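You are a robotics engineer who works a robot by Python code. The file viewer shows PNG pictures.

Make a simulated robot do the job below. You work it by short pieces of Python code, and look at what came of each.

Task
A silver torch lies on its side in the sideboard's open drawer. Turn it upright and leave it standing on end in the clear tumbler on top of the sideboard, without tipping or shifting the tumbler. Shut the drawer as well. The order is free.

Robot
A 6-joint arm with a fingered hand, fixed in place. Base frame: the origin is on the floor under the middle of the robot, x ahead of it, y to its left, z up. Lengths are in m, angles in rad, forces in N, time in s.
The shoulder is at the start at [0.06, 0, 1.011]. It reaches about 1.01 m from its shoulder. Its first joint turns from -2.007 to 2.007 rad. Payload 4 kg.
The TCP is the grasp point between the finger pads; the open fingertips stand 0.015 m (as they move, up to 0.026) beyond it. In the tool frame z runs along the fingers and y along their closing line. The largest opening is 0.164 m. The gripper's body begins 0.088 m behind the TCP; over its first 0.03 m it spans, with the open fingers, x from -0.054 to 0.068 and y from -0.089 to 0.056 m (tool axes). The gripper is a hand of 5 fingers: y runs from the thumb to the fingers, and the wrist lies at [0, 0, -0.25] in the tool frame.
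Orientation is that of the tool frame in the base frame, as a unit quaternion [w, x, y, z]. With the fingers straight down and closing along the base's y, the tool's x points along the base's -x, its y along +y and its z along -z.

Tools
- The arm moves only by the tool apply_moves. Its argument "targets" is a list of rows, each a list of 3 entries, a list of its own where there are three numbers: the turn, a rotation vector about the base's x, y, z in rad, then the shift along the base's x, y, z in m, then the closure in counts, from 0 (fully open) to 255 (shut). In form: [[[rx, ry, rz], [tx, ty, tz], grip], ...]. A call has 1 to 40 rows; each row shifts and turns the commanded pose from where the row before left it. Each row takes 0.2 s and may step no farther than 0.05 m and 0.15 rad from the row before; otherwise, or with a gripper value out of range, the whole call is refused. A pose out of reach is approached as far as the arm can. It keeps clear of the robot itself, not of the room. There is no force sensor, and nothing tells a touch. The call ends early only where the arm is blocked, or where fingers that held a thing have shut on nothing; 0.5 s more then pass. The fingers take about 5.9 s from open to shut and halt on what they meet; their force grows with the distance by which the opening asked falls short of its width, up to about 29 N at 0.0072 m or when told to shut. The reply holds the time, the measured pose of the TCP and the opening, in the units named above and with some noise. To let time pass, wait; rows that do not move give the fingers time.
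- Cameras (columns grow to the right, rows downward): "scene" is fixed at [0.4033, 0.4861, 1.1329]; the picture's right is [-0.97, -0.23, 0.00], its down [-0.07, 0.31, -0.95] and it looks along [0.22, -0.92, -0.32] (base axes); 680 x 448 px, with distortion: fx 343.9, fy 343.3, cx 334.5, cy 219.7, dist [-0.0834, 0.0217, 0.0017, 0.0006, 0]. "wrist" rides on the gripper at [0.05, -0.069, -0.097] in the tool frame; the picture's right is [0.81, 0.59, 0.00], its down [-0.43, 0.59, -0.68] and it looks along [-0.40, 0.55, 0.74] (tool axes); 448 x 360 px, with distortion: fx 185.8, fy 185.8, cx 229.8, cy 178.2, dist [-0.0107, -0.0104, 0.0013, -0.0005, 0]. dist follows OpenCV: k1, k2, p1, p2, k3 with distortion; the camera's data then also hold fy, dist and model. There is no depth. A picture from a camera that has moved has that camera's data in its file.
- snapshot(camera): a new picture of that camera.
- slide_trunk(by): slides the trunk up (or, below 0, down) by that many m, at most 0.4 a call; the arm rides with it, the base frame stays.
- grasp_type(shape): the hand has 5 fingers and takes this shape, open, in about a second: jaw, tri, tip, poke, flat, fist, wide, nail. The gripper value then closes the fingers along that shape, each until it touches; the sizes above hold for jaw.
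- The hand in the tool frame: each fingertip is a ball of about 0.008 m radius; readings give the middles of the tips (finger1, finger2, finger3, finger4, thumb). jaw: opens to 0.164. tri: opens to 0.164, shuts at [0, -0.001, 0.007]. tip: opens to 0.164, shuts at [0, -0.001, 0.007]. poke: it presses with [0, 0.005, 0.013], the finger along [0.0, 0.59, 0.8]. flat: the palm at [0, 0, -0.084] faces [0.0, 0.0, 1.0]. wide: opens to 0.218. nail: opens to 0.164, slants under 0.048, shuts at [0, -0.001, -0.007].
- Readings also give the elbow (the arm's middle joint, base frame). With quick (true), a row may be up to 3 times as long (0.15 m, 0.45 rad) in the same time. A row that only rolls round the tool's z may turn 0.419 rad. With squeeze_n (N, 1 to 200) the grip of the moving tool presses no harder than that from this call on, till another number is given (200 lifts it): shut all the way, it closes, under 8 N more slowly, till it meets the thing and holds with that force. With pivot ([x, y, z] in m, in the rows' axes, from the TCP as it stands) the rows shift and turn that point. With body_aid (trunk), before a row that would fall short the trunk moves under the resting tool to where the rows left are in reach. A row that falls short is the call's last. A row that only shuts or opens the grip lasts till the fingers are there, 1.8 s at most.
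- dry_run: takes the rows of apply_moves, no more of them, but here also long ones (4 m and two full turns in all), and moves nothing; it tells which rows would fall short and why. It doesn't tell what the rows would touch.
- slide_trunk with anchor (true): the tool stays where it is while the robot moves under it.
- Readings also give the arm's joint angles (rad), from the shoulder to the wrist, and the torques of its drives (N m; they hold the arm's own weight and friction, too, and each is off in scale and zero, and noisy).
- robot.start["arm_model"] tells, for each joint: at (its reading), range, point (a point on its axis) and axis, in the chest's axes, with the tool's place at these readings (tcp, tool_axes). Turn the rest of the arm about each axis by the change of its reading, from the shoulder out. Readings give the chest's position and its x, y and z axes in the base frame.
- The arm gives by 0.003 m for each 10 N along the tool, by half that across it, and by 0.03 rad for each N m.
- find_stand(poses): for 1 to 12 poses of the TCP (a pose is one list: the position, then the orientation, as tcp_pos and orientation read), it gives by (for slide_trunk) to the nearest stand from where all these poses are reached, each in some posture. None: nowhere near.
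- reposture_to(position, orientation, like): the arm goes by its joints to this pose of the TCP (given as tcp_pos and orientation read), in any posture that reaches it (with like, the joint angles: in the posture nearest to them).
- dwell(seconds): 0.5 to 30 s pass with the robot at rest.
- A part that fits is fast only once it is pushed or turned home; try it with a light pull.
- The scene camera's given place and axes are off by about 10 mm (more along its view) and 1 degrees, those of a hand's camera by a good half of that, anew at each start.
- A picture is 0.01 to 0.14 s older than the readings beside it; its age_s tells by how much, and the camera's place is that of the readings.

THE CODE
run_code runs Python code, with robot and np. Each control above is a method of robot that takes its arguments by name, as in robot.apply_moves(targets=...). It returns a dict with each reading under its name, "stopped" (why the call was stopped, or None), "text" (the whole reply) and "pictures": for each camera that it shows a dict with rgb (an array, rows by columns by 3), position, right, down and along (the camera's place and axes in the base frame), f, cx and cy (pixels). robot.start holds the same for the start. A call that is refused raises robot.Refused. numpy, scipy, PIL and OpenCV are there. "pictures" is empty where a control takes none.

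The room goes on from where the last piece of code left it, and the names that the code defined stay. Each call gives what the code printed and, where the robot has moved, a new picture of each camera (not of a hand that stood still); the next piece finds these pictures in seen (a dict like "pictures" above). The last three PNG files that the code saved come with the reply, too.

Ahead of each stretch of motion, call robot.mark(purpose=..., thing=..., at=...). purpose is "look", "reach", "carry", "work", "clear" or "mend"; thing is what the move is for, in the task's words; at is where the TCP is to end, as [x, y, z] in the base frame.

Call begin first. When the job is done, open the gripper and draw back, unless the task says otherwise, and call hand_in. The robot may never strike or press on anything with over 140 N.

Request:
begin()

```text
The code runs in /workdir/runs/start0.
t: 0.0
tcp_pos: [-0.0758, -0.4132, 1.0805]
orientation: [0.0, 0.0, 1.0, 0.0]
opening: 0.1641
shape: jaw
fingertips: [[0.0848, -0.0283, 0.0069], [0.0523, 0.0738, 0.0075], [-0.0533, 0.0732, 0.0066], [-0.0852, -0.0285, 0.0068], [0.0004, -0.0907, 0.0074]]
joint angles: [1.887, -0.028, 0.0, 1.778, 0.0, 1.391, 2.826]
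joint torques: [-0.34, -9.41, -0.86, -15.87, -0.05, 0.02, -0.14]
elbow: [0.0515, -0.0299, 1.3638]
trunk travel left (down, up): [-0.539, 0.451]
chest position: [-0.0001, -0.001, 1.0101]
chest axes: [[1.0, 0.0, 0.0007], [0.0, 1.0, 0.0003], [-0.0007, -0.0003, 1.0]]
at 0 s; pictures: scene, wrist
```

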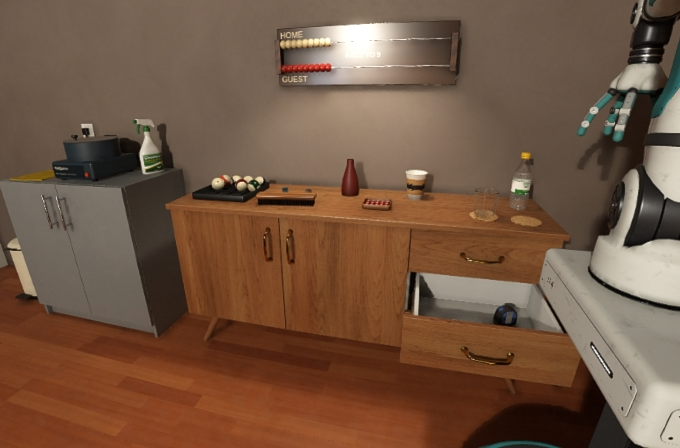

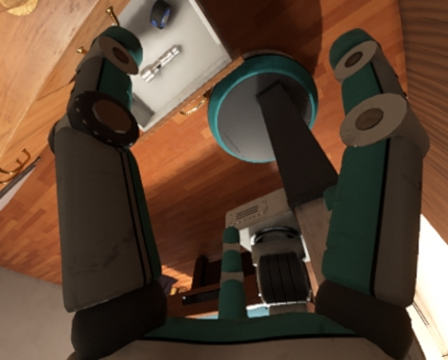

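```python
from PIL import Image
import cv2, json
S=robot.start
print({k:v for k,v in S.items() if k not in('pictures','text')})
for c,p in S['pictures'].items():
    print(c,{k:v for k,v in p.items() if k!='rgb'})
def crop(p,box,s,name):
    im=Image.fromarray(np.asarray(p['rgb']).astype(np.uint8)).crop(box)
    im=im.resize((im.width*s,im.height*s),Image.BICUBIC); im.save(name)
crop(S['pictures']['scene'],(380,130,620,400),4,'a.png')
crop(S['pictures']['wrist'],(0,0,260,200),4,'b.png')
crop(S['pictures']['scene'],(440,140,570,250),8,'c.png')
```

```text
{'stopped': None, 't': 0.0, 'tcp_pos': [-0.0758, -0.4132, 1.0805], 'orientation': [0.0, 0.0, 1.0, 0.0], 'opening': 0.1641, 'shape': 'jaw', 'fingertips': [[0.0848, -0.0283, 0.0069], [0.0523, 0.0738, 0.0075], [-0.0533, 0.0732, 0.0066], [-0.0852, -0.0285, 0.0068], [0.0004, -0.0907, 0.0074]], 'joint angles': [1.887, -0.028, 0.0, 1.778, 0.0, 1.391, 2.826], 'joint torques': [-0.34, -9.41, -0.86, -15.87, -0.05, 0.02, -0.14], 'elbow': [0.0515, -0.0299, 1.3638], 'trunk travel left (down, up)': [-0.539, 0.451], 'chest position': [-0.0001, -0.001, 1.0101], 'chest axes': [[1.0, 0.0, 0.0007], [0.0, 1.0, 0.0003], [-0.0007, -0.0003, 1.0]], 'arm_model': {'at': [1.88635, -0.02775, 0.0, 1.77832, -0.00017, 1.3912, 2.82604], 'range': [[-1.95477, 1.95477], [-0.31416, 2.70526], [0.0, 0.0], [0.03491, 2.56563], [-2.86234, 2.86234], [-1.41372, 1.41372], [-3.00197, 3.00197]], 'point': [[0.0606, 0.0003, -0.0997], [0.0607, 0.0003, 0.0003], [0.0617, 0.0031, 0.1061], [0.0519, -0.0273, 0.354], [0.0103, -0.1549, 0.3693], [-0.0737, -0.412, 0.3203], [-0.0738, -0.412, 0.2503]], 'axis': [[-0.0007, -0.0003, -1.0], [0.9506, -0.3104, -0.0006], [0.0, 0.0, 0.0], [0.9506, -0.3104, -0.0006], [-0.3055, -0.9354, -0.1782], [0.9506, -0.3104, -0.0007], [-0.0008, -0.0002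, -1.0]], 'slides': [False, False, False, False, False, False, False], 'tcp': [-0.0739, -0.4121, 0.0703], 'tool_axes': [[-1.0, 0.0001, 0.0008], [0.0001, 1.0, -0.0002], [-0.0008, -0.0002, -1.0]]}}
scene {'position': array([0.4033, 0.4861, 1.1329]), 'right': array([-0.9732, -0.2301,  0.    ]), 'down': array([-0.0731,  0.3093, -0.9481]), 'along': array([ 0.2182, -0.9227, -0.3178]), 'f': 343.9, 'cx': 334.5, 'cy': 219.7, 'fy': 343.3, 'dist': array([-0.0834,  0.0217,  0.0017,  0.0006,  0.    ]), 'model': 'radial', 'age_s': 0.087}
wrist {'position': array([-0.1259, -0.4831,  1.1763]), 'right': array([-8.096e-01,  5.869e-01, -6.000e-04]), 'down': array([0.4315, 0.5958, 0.6773]), 'along': array([ 0.3979,  0.5481, -0.7356]), 'f': 185.8, 'cx': 229.8, 'cy': 178.2, 'fy': 185.8, 'dist': array([-0.0107, -0.0104,  0.0013, -0.0005,  0.    ]), 'model': 'radial', 'age_s': 0.043}
at 0 s; pictures: a.png, b.png, c.png
```

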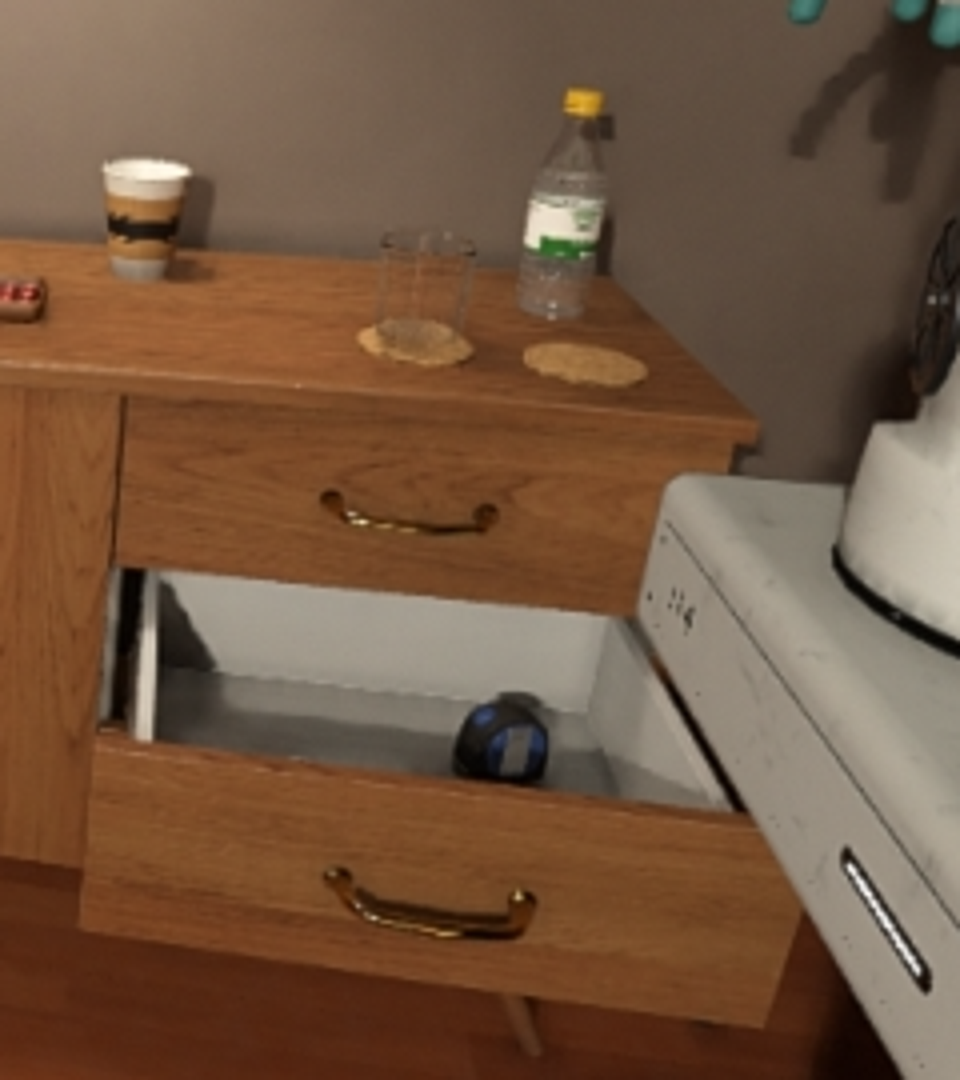

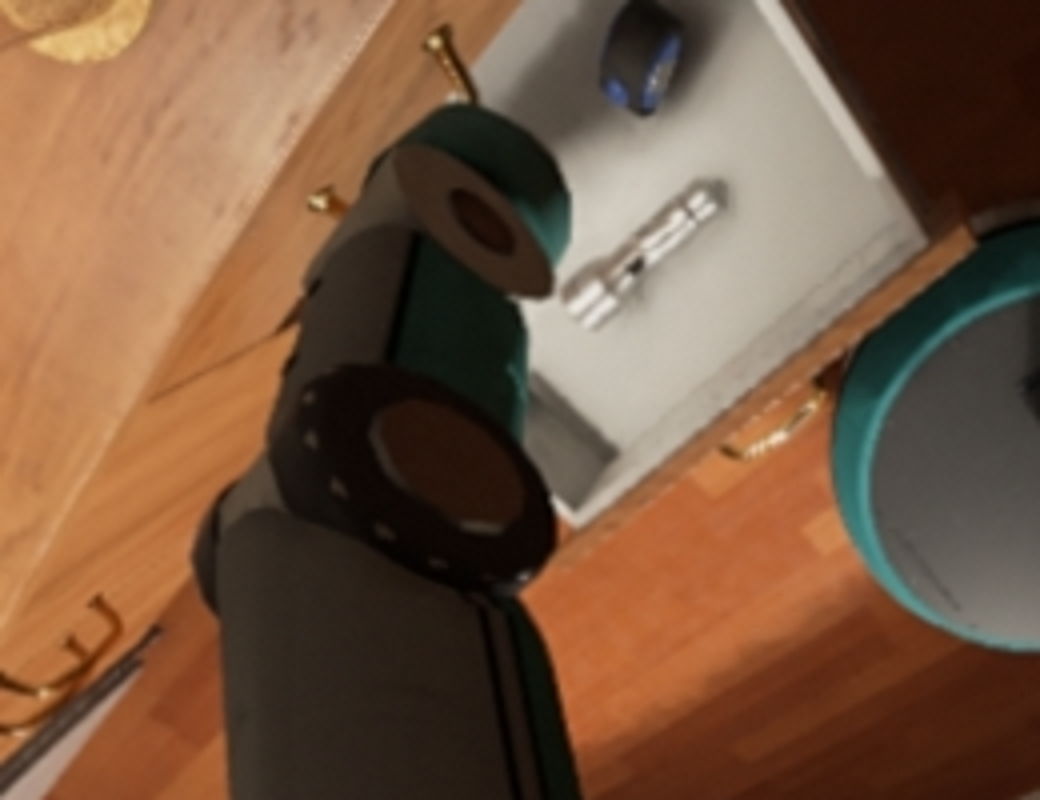

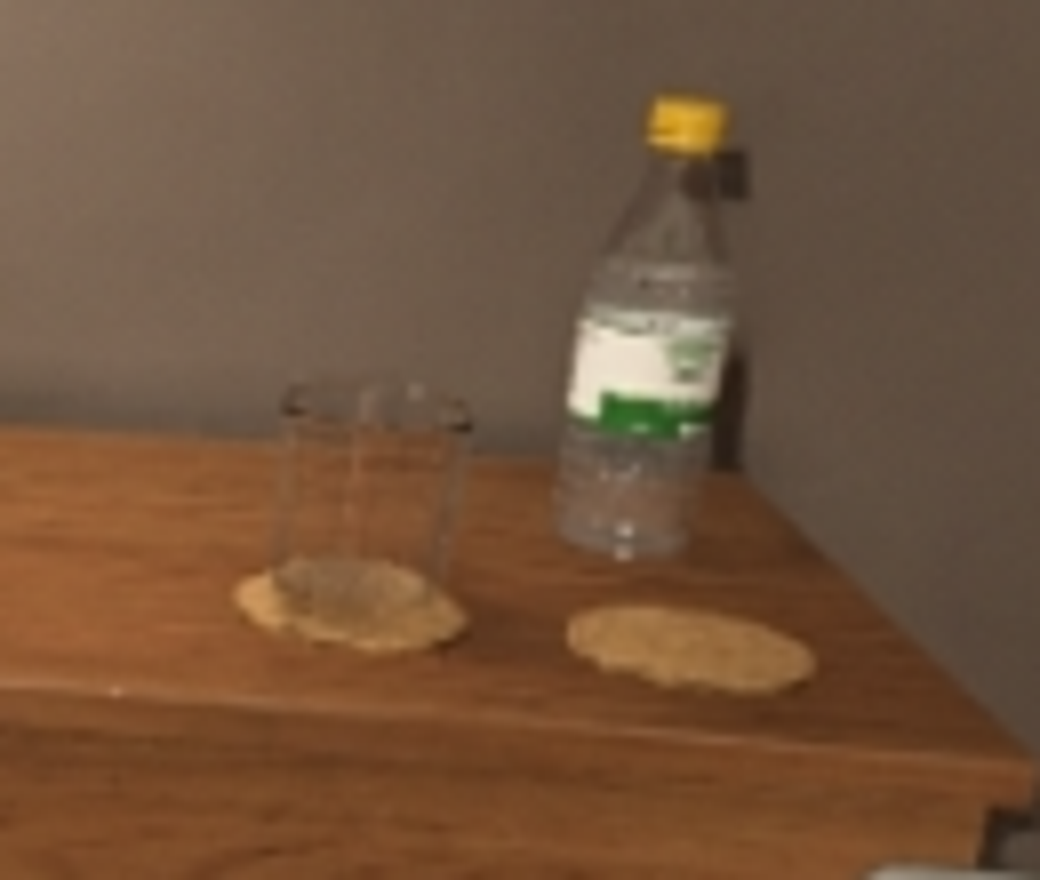

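```python
from scipy.spatial.transform import Rotation as Rot
np.set_printoptions(precision=4,suppress=True,linewidth=160)
def Kd(p):
    return np.array([[p['f'],0,p['cx']],[0,p.get('fy',p['f']),p['cy']],[0,0,1.]]),np.array(p['dist'],float)
def Rc(p): return np.stack([p['right'],p['down'],p['along']],1)
def ray(p,uv):
    K,d=Kd(p)
    n=cv2.undistortPointsIter(np.array([[uv]],float),K,d,None,None,(3,100,1e-9))[0,0]
    v=Rc(p)@np.array([n[0],n[1],1]); return np.array(p['position']),v/np.linalg.norm(v)
def proj(p,X):
    K,d=Kd(p); X=np.atleast_2d(X)
    Xc=(X-np.array(p['position']))@Rc(p)
    return cv2.projectPoints(Xc.reshape(-1,1,3),np.zeros(3),np.zeros(3),K,d)[0].reshape(-1,2)
def tri(obs):
    A=np.zeros((3,3));b=np.zeros(3);rs=[ray(p,uv) for p,uv in obs]
    for o,v in rs:
        M=np.eye(3)-np.outer(v,v);A+=M;b+=M@o
    X=np.linalg.solve(A,b)
    return X,[round(float(np.linalg.norm(np.cross(X-o,v))),4) for o,v in rs]
def onp(p,uv,ax,val):
    o,v=ray(p,uv); return o+v*(val-o[ax])/v[ax]
s0=S['pictures']['scene'];w0=S['pictures']['wrist']
for n,a,b in [('topH L',(462,254.5),(79,49.5)),('topH R',(501,258.3),(109.5,9)),('tape',(505,315),(160,14)),('front TL',(404,313.5),(139,138)),('botH mid',(487,361),(193,110)),('botH L',(464,349),(181,111)),('coaster',(483.5,215),(18,-3)),('topdrawer TL',(411,229),(37,99))]:
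    print(n,*tri([(s0,a),(w0,b)]))
for uv in [(207,340),(514,393)]: print(onp(s0,uv,2,0))
crop(w0,(110,0,260,150),7,'b.png')
crop(w0,(0,0,130,130),7,'c.png')
crop(s0,(380,250,600,410),5,'a.png')
```

```text
topH L [ 0.2174 -0.6482  0.6451] [0.0089, 0.0089]
topH R [ 0.0889 -0.6458  0.6454] [0.0095, 0.0095]
tape [ 0.0535 -0.6035  0.4554] [0.0101, 0.0101]
front TL [ 0.3922 -0.3938  0.5457] [0.0144, 0.0144]
botH mid [ 0.1643 -0.3337  0.4733] [0.0051, 0.0051]
botH L [ 0.2141 -0.362   0.4749] [0.0152, 0.0152]
coaster [ 0.1498 -0.7306  0.7663] [0.0088, 0.0088]
topdrawer TL [ 0.3884 -0.6496  0.7107] [0.0219, 0.0219]
[ 1.3706 -0.7653  0.    ]
[-0.0805 -0.7458  0.    ]
at 0 s; pictures: b.png, c.png, a.png
```

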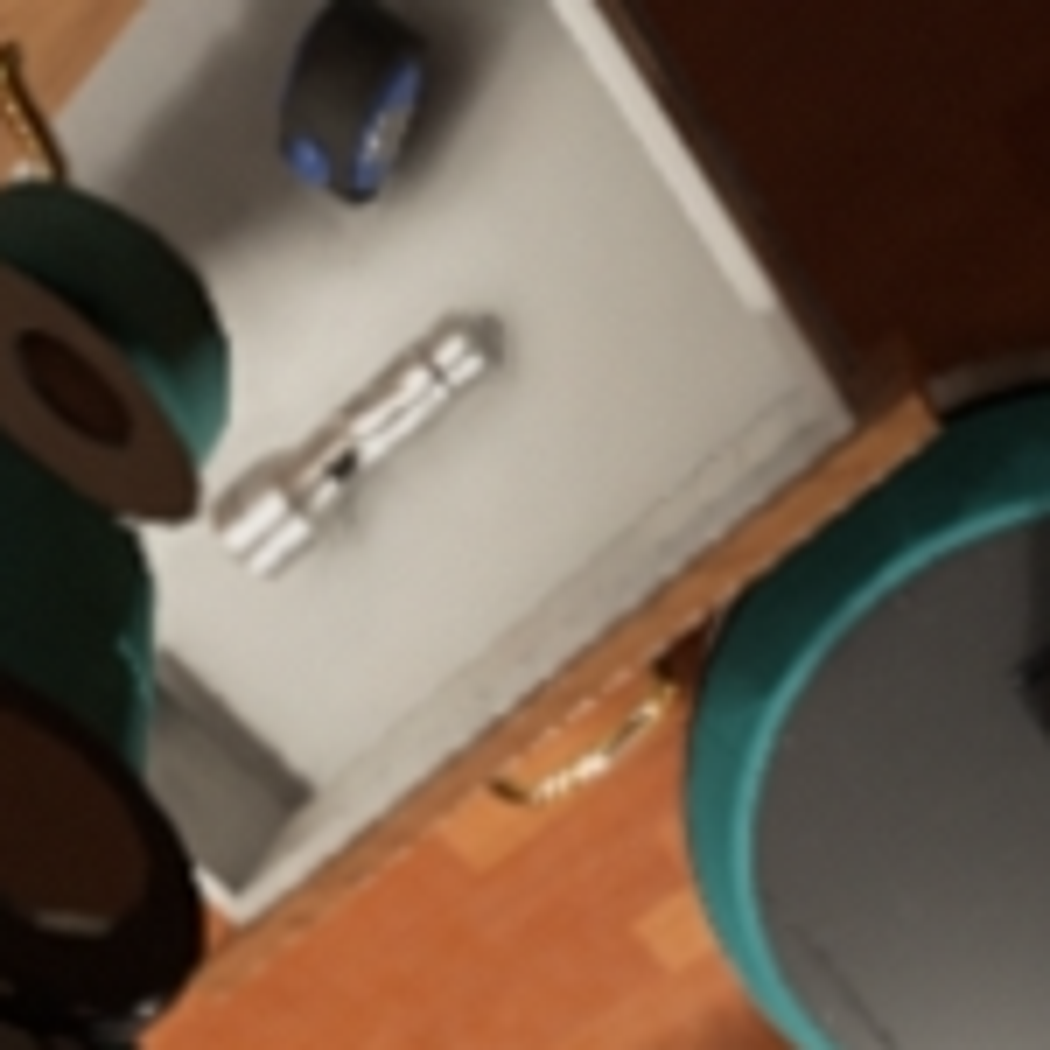

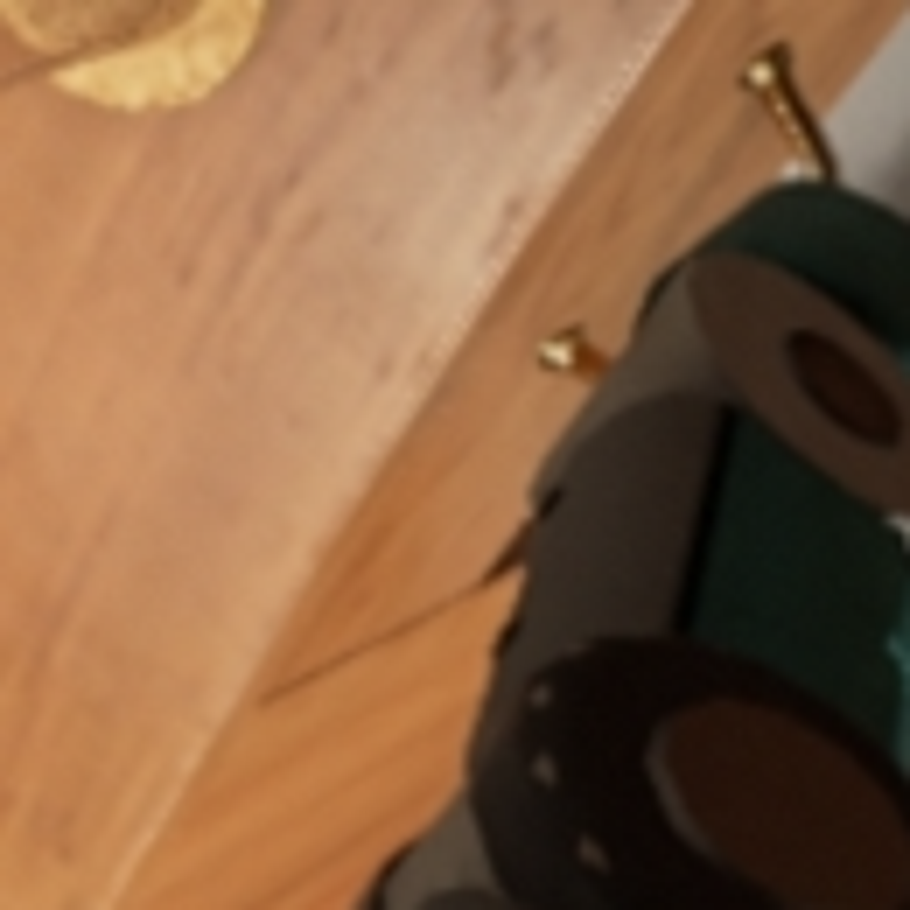

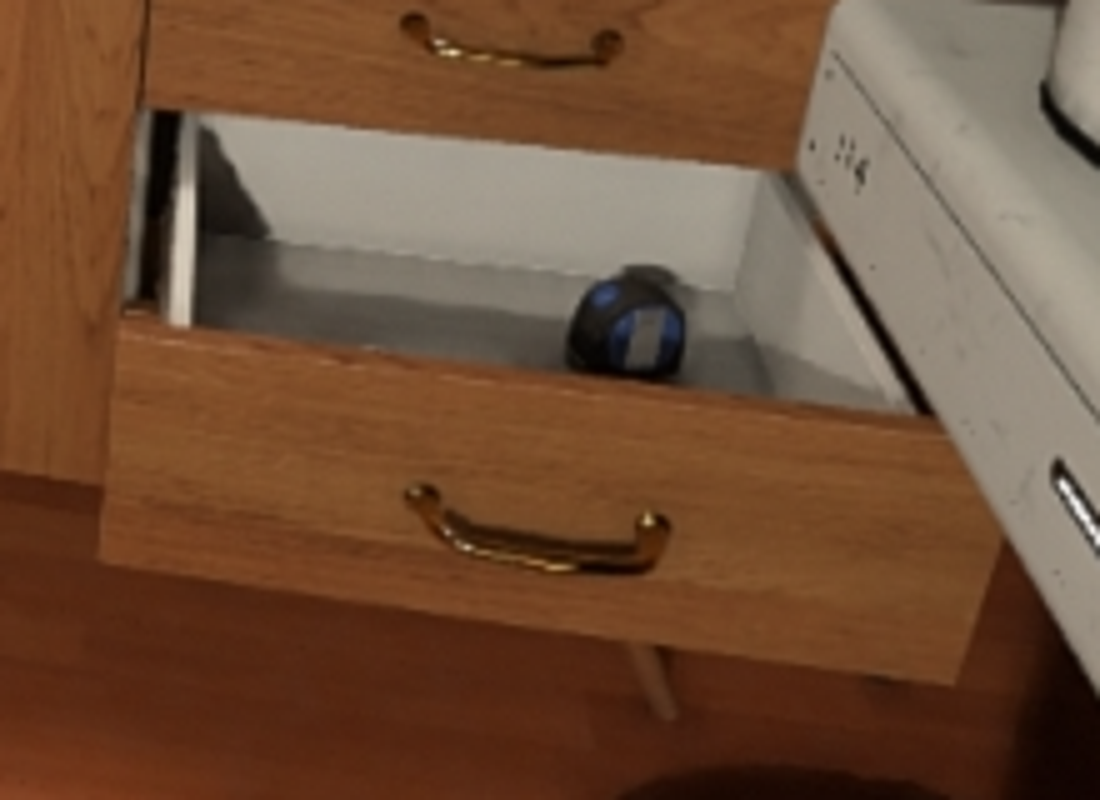

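```python
for z in (0.42,0.44,0.46):
    h=onp(w0,(110+235/7-.5,545/7-.5),2,z);t=onp(w0,(110+487/7-.5,330/7-.5),2,z)
    print(z,h,t,np.linalg.norm(h-t),np.degrees(np.arctan2(*(h-t)[1::-1])), 'btn',onp(w0,(110+343/7-.5,465/7-.5),2,z+.012))
print('floor corner',onp(w0,(110+312/7,795/7),2,.42),onp(w0,(110+810/7,385/7),2,.42))
print('front top',[onp(w0,(110+u/7,v/7),2,.555) for u,v in [(245,925),(855,425),(920,392),(942,428),(205,1000)]])
for n,uv in [('rimL',(440+285/8,140+402/8)),('rimR',(440+472/8,140+420/8)),('baseL',(440+272/8,140+583/8)),('baseR',(440+440/8,140+598/8)),('coL',(440+235/8,140+595/8)),('coR',(440+468/8,140+618/8))]:
    print(n,onp(s0,uv,1,-0.735))
for n,uv in [('bottle',(440+622/8,140+530/8)),('coaster2',(440+690/8,140+648/8)),('coaster',(440+352/8,140+605/8)),('corner FR',(569,235)),('corner BR',(532.5,199)),('front edge',(380,220.5)),('FL',(167,204)),('cup',(415,197))]:
    print(n,onp(s0,uv,2,0.765))
print(onp(s0,(526,152),1,-0.87))
for uv in [(404,314),(400,362),(571,386),(464,349),(510.5,355)]: print(onp(s0,uv,1,-0.38))
for uv in [(411,229),(409,271.5),(538,284),(462.5,255),(501,258.5)]: print(onp(s0,uv,1,-0.65))
```

```text
0.42 [ 0.2448 -0.5208  0.42  ] [ 0.0672 -0.5085  0.42  ] 0.17792894489098499 -3.943212550051642 btn [ 0.1642 -0.511   0.432 ]
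0.44 [ 0.235  -0.5198  0.44  ] [ 0.0621 -0.5079  0.44  ] 0.17322369710859742 -3.9432125500516566 btn [ 0.1564 -0.5103  0.452 ]
0.46 [ 0.2252 -0.5188  0.46  ] [ 0.057  -0.5072  0.46  ] 0.16851844932620988 -3.9432125500516326 btn [ 0.1486 -0.5095  0.472 ]
floor corner [ 0.3223 -0.4045  0.42  ] [-0.0452 -0.3964  0.42  ]
front top [array([ 0.3285, -0.3932,  0.555 ]), array([-0.0662, -0.3896,  0.555 ]), array([-0.0944, -0.3837,  0.555 ]), array([-0.0947, -0.3677,  0.555 ]), array([ 0.385 , -0.3773,  0.555 ])]
rimL [ 0.1926 -0.735   0.8584]
rimR [ 0.1151 -0.735   0.8554]
baseL [ 0.1883 -0.735   0.7769]
baseR [ 0.1174 -0.735   0.7754]
coL [ 0.2033 -0.735   0.7702]
coR [ 0.1045 -0.735   0.7672]
bottle [-0.0039 -0.911   0.765 ]
coaster2 [ 0.0159 -0.7211  0.765 ]
coaster [ 0.1506 -0.7497  0.765 ]
corner FR [-0.0788 -0.6063  0.765 ]
corner BR [-0.0983 -1.0482  0.765 ]
front edge [ 0.5058 -0.609   0.765 ]
FL [ 1.3537 -0.6222  0.765 ]
cup [ 0.3949 -0.9545  0.765 ]
[ 0.0099 -0.87    0.9814]
[ 0.403  -0.38    0.5644]
[ 0.4026 -0.38    0.3916]
[-0.0823 -0.38    0.3898]
[ 0.2247 -0.38    0.4709]
[ 0.0969 -0.38    0.4705]
[ 0.402  -0.65    0.7288]
[ 0.3975 -0.65    0.5667]
[-0.0368 -0.65    0.5668]
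[ 0.2223 -0.65    0.6491]
[ 0.0964 -0.65    0.6486]
at 0 s; pictures: none, as the robot has not moved
```

```python
from scipy.optimize import least_squares
AM=S['arm_model'];q0=np.array(AM['at']);rng=np.array(AM['range'])
def fk(q,cz=1.0101,pts=False):
    R=np.eye(3);t=np.zeros(3);P=[]
    for i in range(7):
        a=np.array(AM['axis'][i]);p=np.array(AM['point'][i])
        P.append(R@p+t+[0,0,cz])
        if np.linalg.norm(a)<.5: continue
        Ri=Rot.from_rotvec(a/np.linalg.norm(a)*(q[i]-q0[i])).as_matrix()
        t=R@(p-Ri@p)+t;R=R@Ri
    X=R@np.array(AM['tcp'])+t+[0,0,cz];RR=R@np.array(AM['tool_axes']).T
    return (X,RR,np.array(P)) if pts else (X,RR)
idx=[0,1,3,4,5,6]
def ik(X,R,qi,cz=1.0101):
    def f(v):
        q=np.zeros(7);q[idx]=v;x,r=fk(q,cz)
        return np.r_[x-X,0.3*Rot.from_matrix(r@R.T).as_rotvec()]
    s=least_squares(f,np.array(qi)[idx]);q=np.zeros(7);q[idx]=s.x
    return q,np.linalg.norm(s.fun)
def Rq(q): return Rot.from_quat([q[1],q[2],q[3],q[0]]).as_matrix()
def E(ax,d): return Rot.from_euler(ax,d,degrees=True).as_matrix()
R0=Rq(S['orientation'])
for cz in (1.01,0.85,0.7):
  for yaw in (-4,0,5):
    for phi in (10,15):
      for rho in (0,-8):
        R=E('z',yaw)@E('x',rho)@E('y',-phi)@R0
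        q,e=ik(np.array([0.1,-0.51,0.44]),R,q0,cz)
        print(cz,yaw,phi,rho,q,round(e,4),R[:,2])
```

```text
1.01 -4 10 0 [1.5783 1.3175 0.     1.5262 0.5575 0.3351 2.6726] 0.0 [ 0.1732 -0.0121 -0.9848]
1.01 -4 10 -8 [ 1.5739  1.2901  0.      1.6396 -1.9228 -0.1765  5.1364] 0.0 [ 0.1637 -0.1488 -0.9752]
1.01 -4 15 0 [1.6203 1.3292 0.     1.5183 0.7558 0.3879 2.4451] 0.0 [ 0.2582 -0.0181 -0.9659]
1.01 -4 15 -8 [1.6189 1.3026 0.     1.6294 1.3319 0.2672 1.8403] 0.0 [ 0.2488 -0.1522 -0.9565]
1.01 0 10 0 [1.5784 1.3209 0.     1.5152 0.5296 0.3524 2.6313] 0.0 [ 0.1736  0.     -0.9848]
1.01 0 10 -8 [ 1.5791  1.2927  0.      1.6298 -1.9991 -0.1941  5.1394] 0.0 [ 0.1736 -0.1371 -0.9752]
1.01 0 15 0 [1.6201 1.3343 0.     1.5018 0.7075 0.4102 2.4252] 0.0 [ 0.2588  0.     -0.9659]
1.01 0 15 -8 [1.6237 1.3066 0.     1.6142 1.2372 0.2856 1.863 ] 0.0 [ 0.2588 -0.1344 -0.9565]
1.01 5 10 0 [1.5781 1.3253 0.     1.5012 0.4955 0.3737 2.5793] 0.0 [ 0.173   0.0151 -0.9848]
1.01 5 10 -8 [ 1.585   1.2962  0.      1.6165 -2.0859 -0.2169  5.1354] 0.0 [ 0.1849 -0.1214 -0.9752]
1.01 5 15 0 [ 1.6193  1.3409  0.      1.4812 -2.4902 -0.4377  5.5381] 0.0 [ 0.2578  0.0226 -0.9659]
1.01 5 15 -8 [1.6286 1.312  0.     1.5942 1.1293 0.3104 1.8819] 0.0 [ 0.2696 -0.1114 -0.9565]
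0.85 -4 10 0 [1.5785 0.9084 0.     1.7999 0.4067 0.4555 2.8355] 0.0 [ 0.1732 -0.0121 -0.9848]
0.85 -4 10 -8 [ 1.5742  0.8686  0.      1.9141  3.8209 -0.2654 -0.5954] 0.0 [ 0.1637 -0.1488 -0.9752]
0.85 -4 15 0 [1.6205 0.9187 0.     1.7975 0.582  0.4915 2.6365] 0.0 [ 0.2582 -0.0181 -0.9659]
0.85 -4 15 -8 [ 1.6192  0.8803  0.      1.9096  4.0534 -0.3304 -0.8629] 0.0 [ 0.2488 -0.1522 -0.9565]
0.85 0 10 0 [1.5786 0.9127 0.     1.7892 0.3928 0.4728 2.78  ] 0.0 [ 0.1736  0.     -0.9848]
0.85 0 10 -8 [ 1.5794  0.8724  0.      1.9043  3.8107 -0.2867 -0.6577] 0.0 [ 0.1736 -0.1371 -0.9752]
0.85 0 15 0 [1.6203 0.9251 0.     1.7815 0.554  0.5151 2.5963] 0.0 [ 0.2588  0.     -0.9659]
0.85 0 15 -8 [ 1.624   0.886   0.      1.8944  4.0089 -0.3566 -0.8899] 0.0 [ 0.2588 -0.1344 -0.9565]
0.85 5 10 0 [1.5783 0.9182 0.     1.7757 0.3746 0.4941 2.7119] 0.0 [ 0.173   0.0151 -0.9848]
0.85 5 10 -8 [ 1.5853  0.8774  0.      1.8911  3.7936 -0.3138 -0.7306] 0.0 [ 0.1849 -0.1214 -0.9752]
0.85 5 15 0 [1.6193 0.9332 0.     1.7615 0.5197 0.5442 2.5456] 0.0 [ 0.2578  0.0226 -0.9659]
0.85 5 15 -8 [ 1.6289  0.8935  0.      1.8746  3.956  -0.3894 -0.9255] 0.0 [ 0.2696 -0.1114 -0.9565]
0.7 -4 10 0 [1.5787 0.5701 0.     1.8929 0.2778 0.6872 2.9873] 0.0 [ 0.1732 -0.0121 -0.9848]
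0.7 -4 10 -8 [1.5742 0.5087 0.     2.0108 0.3525 0.4978 2.8955] 0.0 [ 0.1637 -0.1488 -0.9752]
0.7 -4 15 0 [1.6207 0.578  0.     1.8954 0.4114 0.7059 2.8415] 0.0 [ 0.2582 -0.0181 -0.9659]
0.7 -4 15 -8 [1.6193 0.5184 0.     2.0111 0.5325 0.5298 2.693 ] 0.0 [ 0.2488 -0.1522 -0.9565]
0.7 0 10 0 [1.5788 0.5761 0.     1.8822 0.2728 0.7037 2.9231] 0.0 [ 0.1736  0.     -0.9848]
0.7 0 10 -8 [1.5794 0.5143 0.     2.0008 0.3629 0.5172 2.814 ] 0.0 [ 0.1736 -0.1371 -0.9752]
0.7 0 15 0 [1.6205 0.5869 0.     1.8794 0.3993 0.7295 2.7851] 0.0 [ 0.2588  0.     -0.9659]
0.7 0 15 -8 [1.6241 0.527  0.     1.9957 0.5275 0.5574 2.6277] 0.0 [ 0.2588 -0.1344 -0.9565]
0.7 5 10 0 [1.5785 0.5837 0.     1.8686 0.2651 0.724  2.8444] 0.0 [ 0.173   0.0151 -0.9848]
0.7 5 10 -8 [1.5853 0.5219 0.     1.9874 0.3715 0.5423 2.7169] 0.0 [ 0.1849 -0.1214 -0.9752]
0.7 5 15 0 [1.6195 0.5981 0.     1.8593 0.3831 0.7585 2.7161] 0.0 [ 0.2578  0.0226 -0.9659]
0.7 5 15 -8 [1.629  0.5383 0.     1.9755 0.5179 0.5919 2.55  ] 0.0 [ 0.2696 -0.1114 -0.9565]
at 0 s; pictures: none, as the robot has not moved
```

```python
from scipy.spatial.transform import Slerp
cmdX=np.array(S['tcp_pos']);cmdR=R0.copy();cmdG=0
LOG=[]
def mkrows(poses,X=None,R=None):
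    X=cmdX if X is None else X;R=cmdR if R is None else R
    rows=[]
    for x,r,g in poses:
        rows.append([Rot.from_matrix(r@R.T).as_rotvec().tolist(),(np.array(x)-X).tolist(),int(round(g))]);X=np.array(x);R=r
    return rows
def line(X1,R1,g1,n,X=None,R=None,g=None,ease=True):
    X=cmdX if X is None else X;R=cmdR if R is None else R;g=cmdG if g is None else g
    sl=Slerp([0,1],Rot.from_matrix([R,R1]));out=[]
    for i in range(1,n+1):
        u=i/n;s=(0.5*u+0.5*(3*u*u-2*u**3)) if ease else u
        out.append((X+(np.array(X1)-X)*s,sl(min(1,s)).as_matrix(),g+(g1-g)*u))
    return out
def show(r):
    for k in ('stopped','t','tcp_pos','orientation','opening','fingertips','joint angles','joint torques','chest position'): print(k,r.get(k))
def go(poses,**kw):
    global cmdX,cmdR,cmdG,last
    r=robot.apply_moves(targets=mkrows(poses),**kw)
    cmdX,cmdR,cmdG=np.array(poses[-1][0]),poses[-1][1],poses[-1][2]
    last=r;LOG.append(r);show(r)
    print('err',np.array(r['tcp_pos'])-cmdX,np.degrees(Rot.from_matrix(Rq(r['orientation'])@cmdR.T).as_rotvec()))
    return r
Rg=E('z',-4)@E('y',-14)@R0
Xpre=np.array([0.06,-0.49,0.62])
robot.mark(purpose='reach',thing='silver torch',at=[0.095,-0.51,0.45])
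r=robot.grasp_type(shape='tri');show(r)
Xm=cmdX+(Xpre-cmdX)*0.4
P=line(Xm,E('z',-2)@E('y',-9)@R0,50,7)
print(robot.dry_run(targets=mkrows(P+line(Xpre,Rg,120,9,*P[-1])))['text'])
r=go(P)
print(r['text']); print(r['pictures'].keys())
```

```text
stopped None
t 0.9
tcp_pos [-0.0757, -0.4131, 1.0807]
orientation [0.001, 0.0, 1.0, 0.0]
opening 0.1641
fingertips [[0.1077, -0.0345, -0.0069], [0.0523, 0.0738, 0.0075], [-0.0533, 0.0732, 0.0066], [-0.1086, -0.035, -0.007], [0.0004, -0.0907, 0.0074]]
joint angles [1.887, -0.028, 0.0, 1.778, 0.0, 1.393, 2.826]
joint torques [-0.45, -9.42, -0.76, -15.68, -0.05, 0.02, -0.11]
chest position [-0.0001, -0.001, 1.0101]
every row is in reach
fingertips at the last pose, as now bent (base frame): [[-0.047, -0.517, 0.601], [0.017, -0.413, 0.601], [0.119, -0.42, 0.626], [0.162, -0.531, 0.653], [0.057, -0.579, 0.613]]
stopped None
t 3.5
tcp_pos [-0.0216, -0.4424, 0.8979]
orientation [0.077, 0.016, 0.997, 0.0]
opening 0.129
fingertips [[0.1112, -0.037, -0.0089], [0.0429, 0.0593, 0.0064], [-0.0426, 0.059, 0.0066], [-0.111, -0.0365, -0.0087], [0.0, -0.074, 0.0051]]
joint angles [1.834, 0.195, 0.0, 1.995, 0.178, 0.995, 2.81]
joint torques [-0.67, -11.52, -0.75, -14.02, 0.04, 0.22, -0.07]
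chest position [-0.0001, -0.0013, 1.0101]
err [-0.0001  0.0015  0.0016] [0.1467 0.1649 0.1723]
t: 3.5
tcp_pos: [-0.0216, -0.4424, 0.8979]
orientation: [0.077, 0.016, 0.997, 0.0]
opening: 0.129
shape: tri
fingertips: [[0.1112, -0.037, -0.0089], [0.0429, 0.0593, 0.0064], [-0.0426, 0.059, 0.0066], [-0.111, -0.0365, -0.0087], [0.0, -0.074, 0.0051]]
joint angles: [1.834, 0.195, 0.0, 1.995, 0.178, 0.995, 2.81]
joint torques: [-0.67, -11.52, -0.75, -14.02, 0.04, 0.22, -0.07]
elbow: [0.0324, -0.1037, 1.3505]
joints allow a turn about the tool's z of: [0.175, -5.76]
trunk travel left (down, up): [-0.539, 0.451]
chest position: [-0.0001, -0.0013, 1.0101]
chest axes: [[1.0, 0.0, 0.0007], [0.0, 1.0, 0.0006], [-0.0007, -0.0006, 1.0]]
dict_keys([])
at 4 s; pictures: scene, wrist
```

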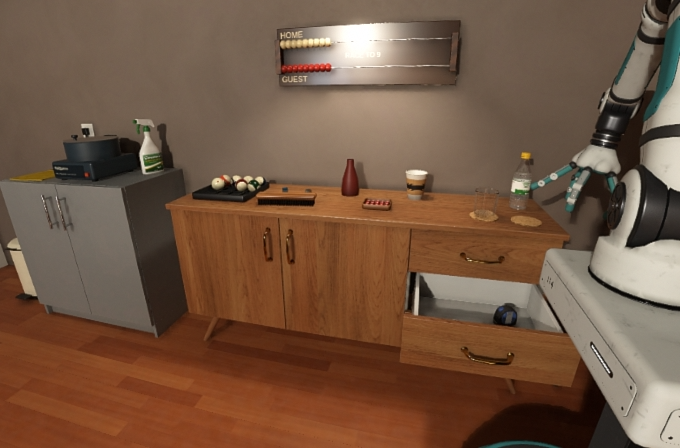

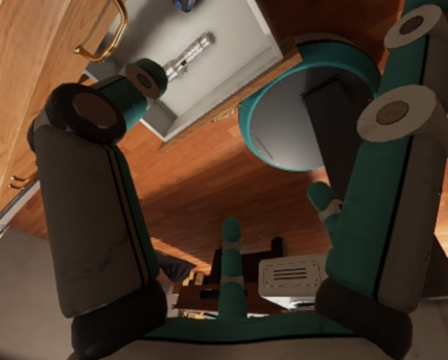

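```python
w1=seen['wrist'];s1=seen['scene'];r1=last
print({k:v for k,v in w1.items() if k!='rgb'})
crop(w1,(130,0,310,150),6,'a.png')
crop(w1,(30,0,160,100),8,'b.png')
crop(s1,(510,120,640,230),8,'c.png')
def tips(r): return np.array(r['tcp_pos'])+np.array(r['fingertips'])@Rq(r['orientation']).T
print((proj(s1,tips(r1))+.5-[510,120])*8)
```

```text
{'position': array([-0.0899, -0.5125,  0.9856]), 'right': array([-0.7795,  0.6142, -0.1229]), 'down': array([0.3423, 0.582 , 0.7376]), 'along': array([ 0.5246,  0.5329, -0.6639]), 'f': 185.8, 'cx': 229.8, 'cy': 178.2, 'fy': 185.8, 'dist': array([-0.0107, -0.0104,  0.0013, -0.0005,  0.    ]), 'model': 'radial', 'age_s': 0.048}
[[894.7092 720.5773]
 [797.1301 806.2778]
 [501.3679 740.9475]
 [199.3692 570.1168]
 [486.0657 654.9404]]
at 4 s; pictures: a.png, b.png, c.png
```

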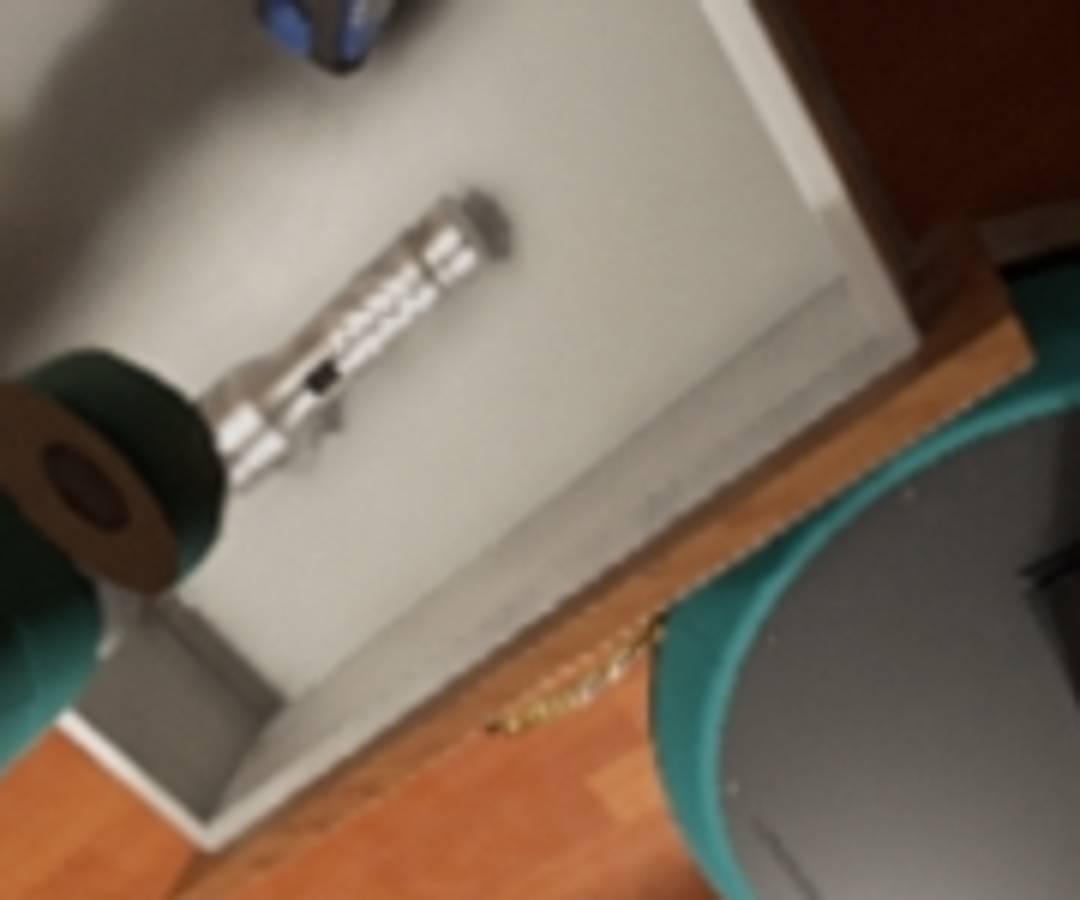

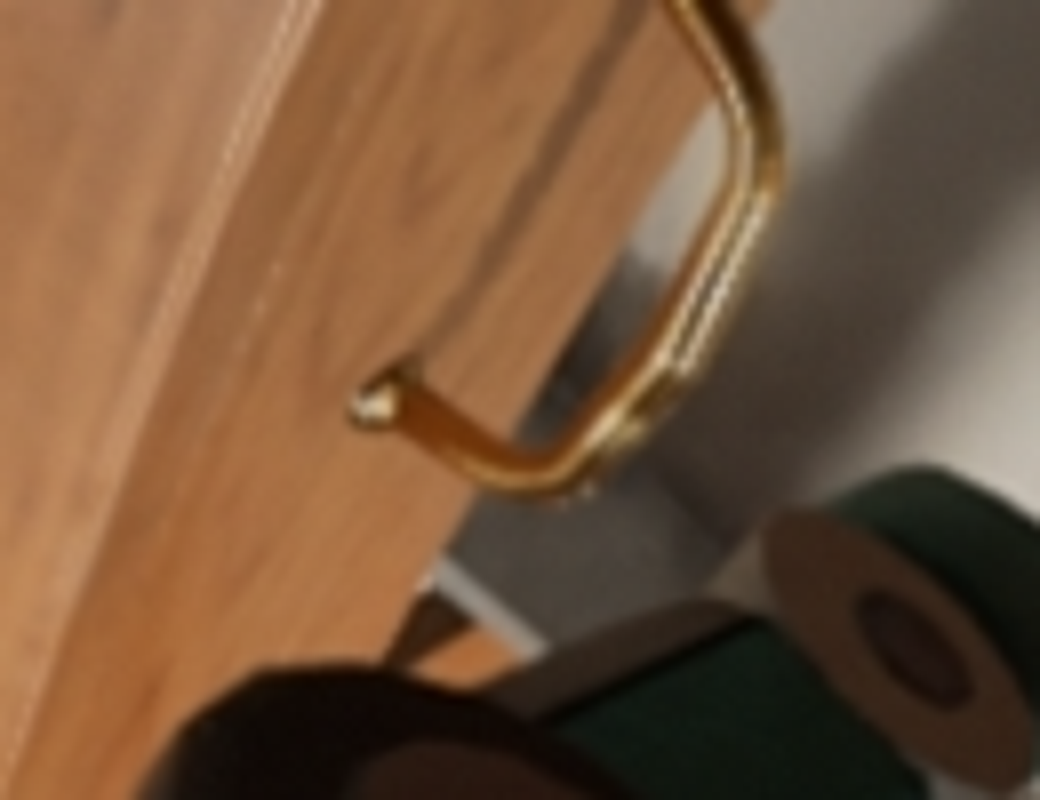

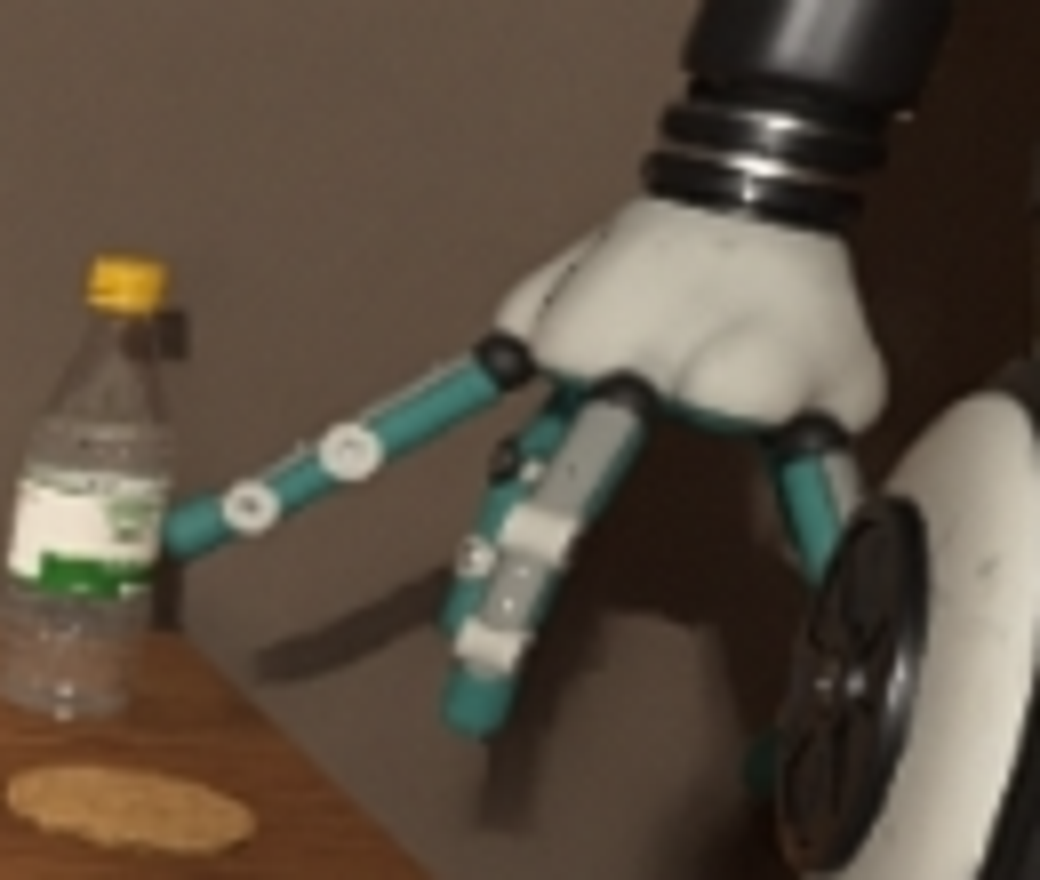

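```python
def cp(x0,y0,s): return lambda u,v:(x0+u/s-.5,y0+v/s-.5)
A=cp(110,0,7);B=cp(130,0,6);A2=cp(0,0,7);B2=cp(30,0,8)
for n,a,b in [('btn',A(343,465),B(321,379)),('floorc',A(312,797),B(287,702)),('topc',A(243,927),B(208,853)),('topc2',A(858,425),B(920,345)),('frontc',A(942,428),B(1035,365)),('ring',A(437,370),B(427,270)),('hmount',A2(562,348),B2(384,393)),('tape',A(357,203),B(342,74))]:
    print(n,*tri([(w0,a),(w1,b)]))
print('handle',[onp(w1,B2(u,v),2,0.637) for u,v in [(384,393),(580,490),(695,380),(785,190)]])
print('edge',[onp(w1,B2(u,v),2,0.752) for u,v in [(322,0),(175,370),(10,790)]],[onp(w0,A2(u,v),2,0.752) for u,v in [(695,0),(440,375),(110,900)]])
```

```text
btn [ 0.1431 -0.5081  0.4843] [0.0012, 0.0012]
floorc [ 0.3354 -0.4028  0.3976] [0.0016, 0.0016]
topc [ 0.3559 -0.3905  0.5198] [0.0001, 0.0001]
topc2 [-0.0624 -0.3856  0.523 ] [0.0013, 0.0013]
frontc [-0.0926 -0.3702  0.562 ] [0.0021, 0.0021]
ring [ 0.0752 -0.5081  0.498 ] [0.0007, 0.0007]
hmount [ 0.2163 -0.6464  0.6282] [0.0013, 0.0013]
tape [ 0.0518 -0.5653  0.5195] [0.0012, 0.0012]
handle [array([ 0.209 , -0.6419,  0.637 ]), array([ 0.1912, -0.6029,  0.637 ]), array([ 0.1476, -0.5963,  0.637 ]), array([ 0.1007, -0.601 ,  0.637 ])]
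edge [array([ 0.0685, -0.6242,  0.752 ]), array([ 0.1349, -0.6233,  0.752 ]), array([ 0.2469, -0.6244,  0.752 ])] [array([ 0.0415, -0.6282,  0.752 ]), array([ 0.1729, -0.6292,  0.752 ]), array([ 0.4461, -0.6325,  0.752 ])]
at 4 s; pictures: none, as the robot has not moved
```

```python
Xpre=np.array([0.075,-0.485,0.60])
r=go(line(Xpre,Rg,135,11))
```

```text
stopped None
t 6.4
tcp_pos [0.0756, -0.4846, 0.5989]
orientation [0.124, 0.035, 0.992, -0.002]
opening 0.0766
fingertips [[0.11, -0.035, -0.0075], [0.0273, 0.0369, 0.0066], [-0.0267, 0.0377, 0.007], [-0.1101, -0.0361, -0.0083], [0.0, -0.0461, 0.0068]]
joint angles [1.663, 0.885, 0.0, 1.883, 0.592, 0.452, 2.576]
joint torques [-0.5, -16.22, -0.77, -7.88, 0.1, 0.33, -0.17]
chest position [0.0008, -0.0014, 1.0102]
err [ 0.0006  0.0004 -0.0011] [ 0.2523 -0.2588 -0.0082]
at 6 s; pictures: scene, wrist
```

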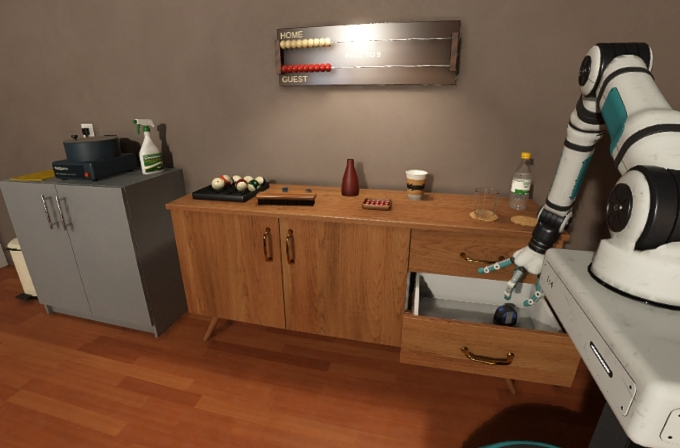

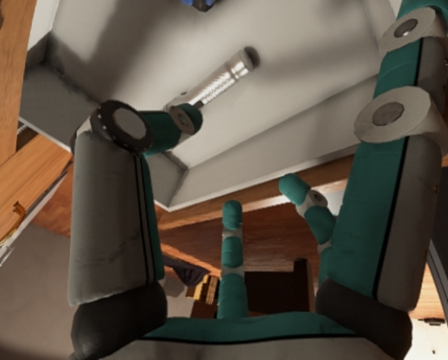

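```python
w2=seen['wrist'];s2=seen['scene'];r2=last
print({k:v for k,v in w2.items() if k!='rgb'})
crop(w2,(160,30,280,130),9,'a.png')
crop(w2,(140,0,400,230),4,'b.png')
crop(s2,(450,220,580,330),8,'c.png')
print((proj(s2,tips(r2))+.5-[450,220])*8)
```

```text
{'position': array([-0.0014, -0.5491,  0.6795]), 'right': array([-0.74  ,  0.6439, -0.1947]), 'down': array([0.2952, 0.5708, 0.7661]), 'along': array([ 0.6044,  0.5094, -0.6125]), 'f': 185.8, 'cx': 229.8, 'cy': 178.2, 'fy': 185.8, 'dist': array([-0.0107, -0.0104,  0.0013, -0.0005,  0.    ]), 'model': 'radial', 'age_s': 0.046}
[[822.5388 662.5315]
 [629.4413 716.1905]
 [481.3739 664.9895]
 [254.1828 457.6336]
 [514.6    577.2275]]
at 6 s; pictures: a.png, b.png, c.png
```

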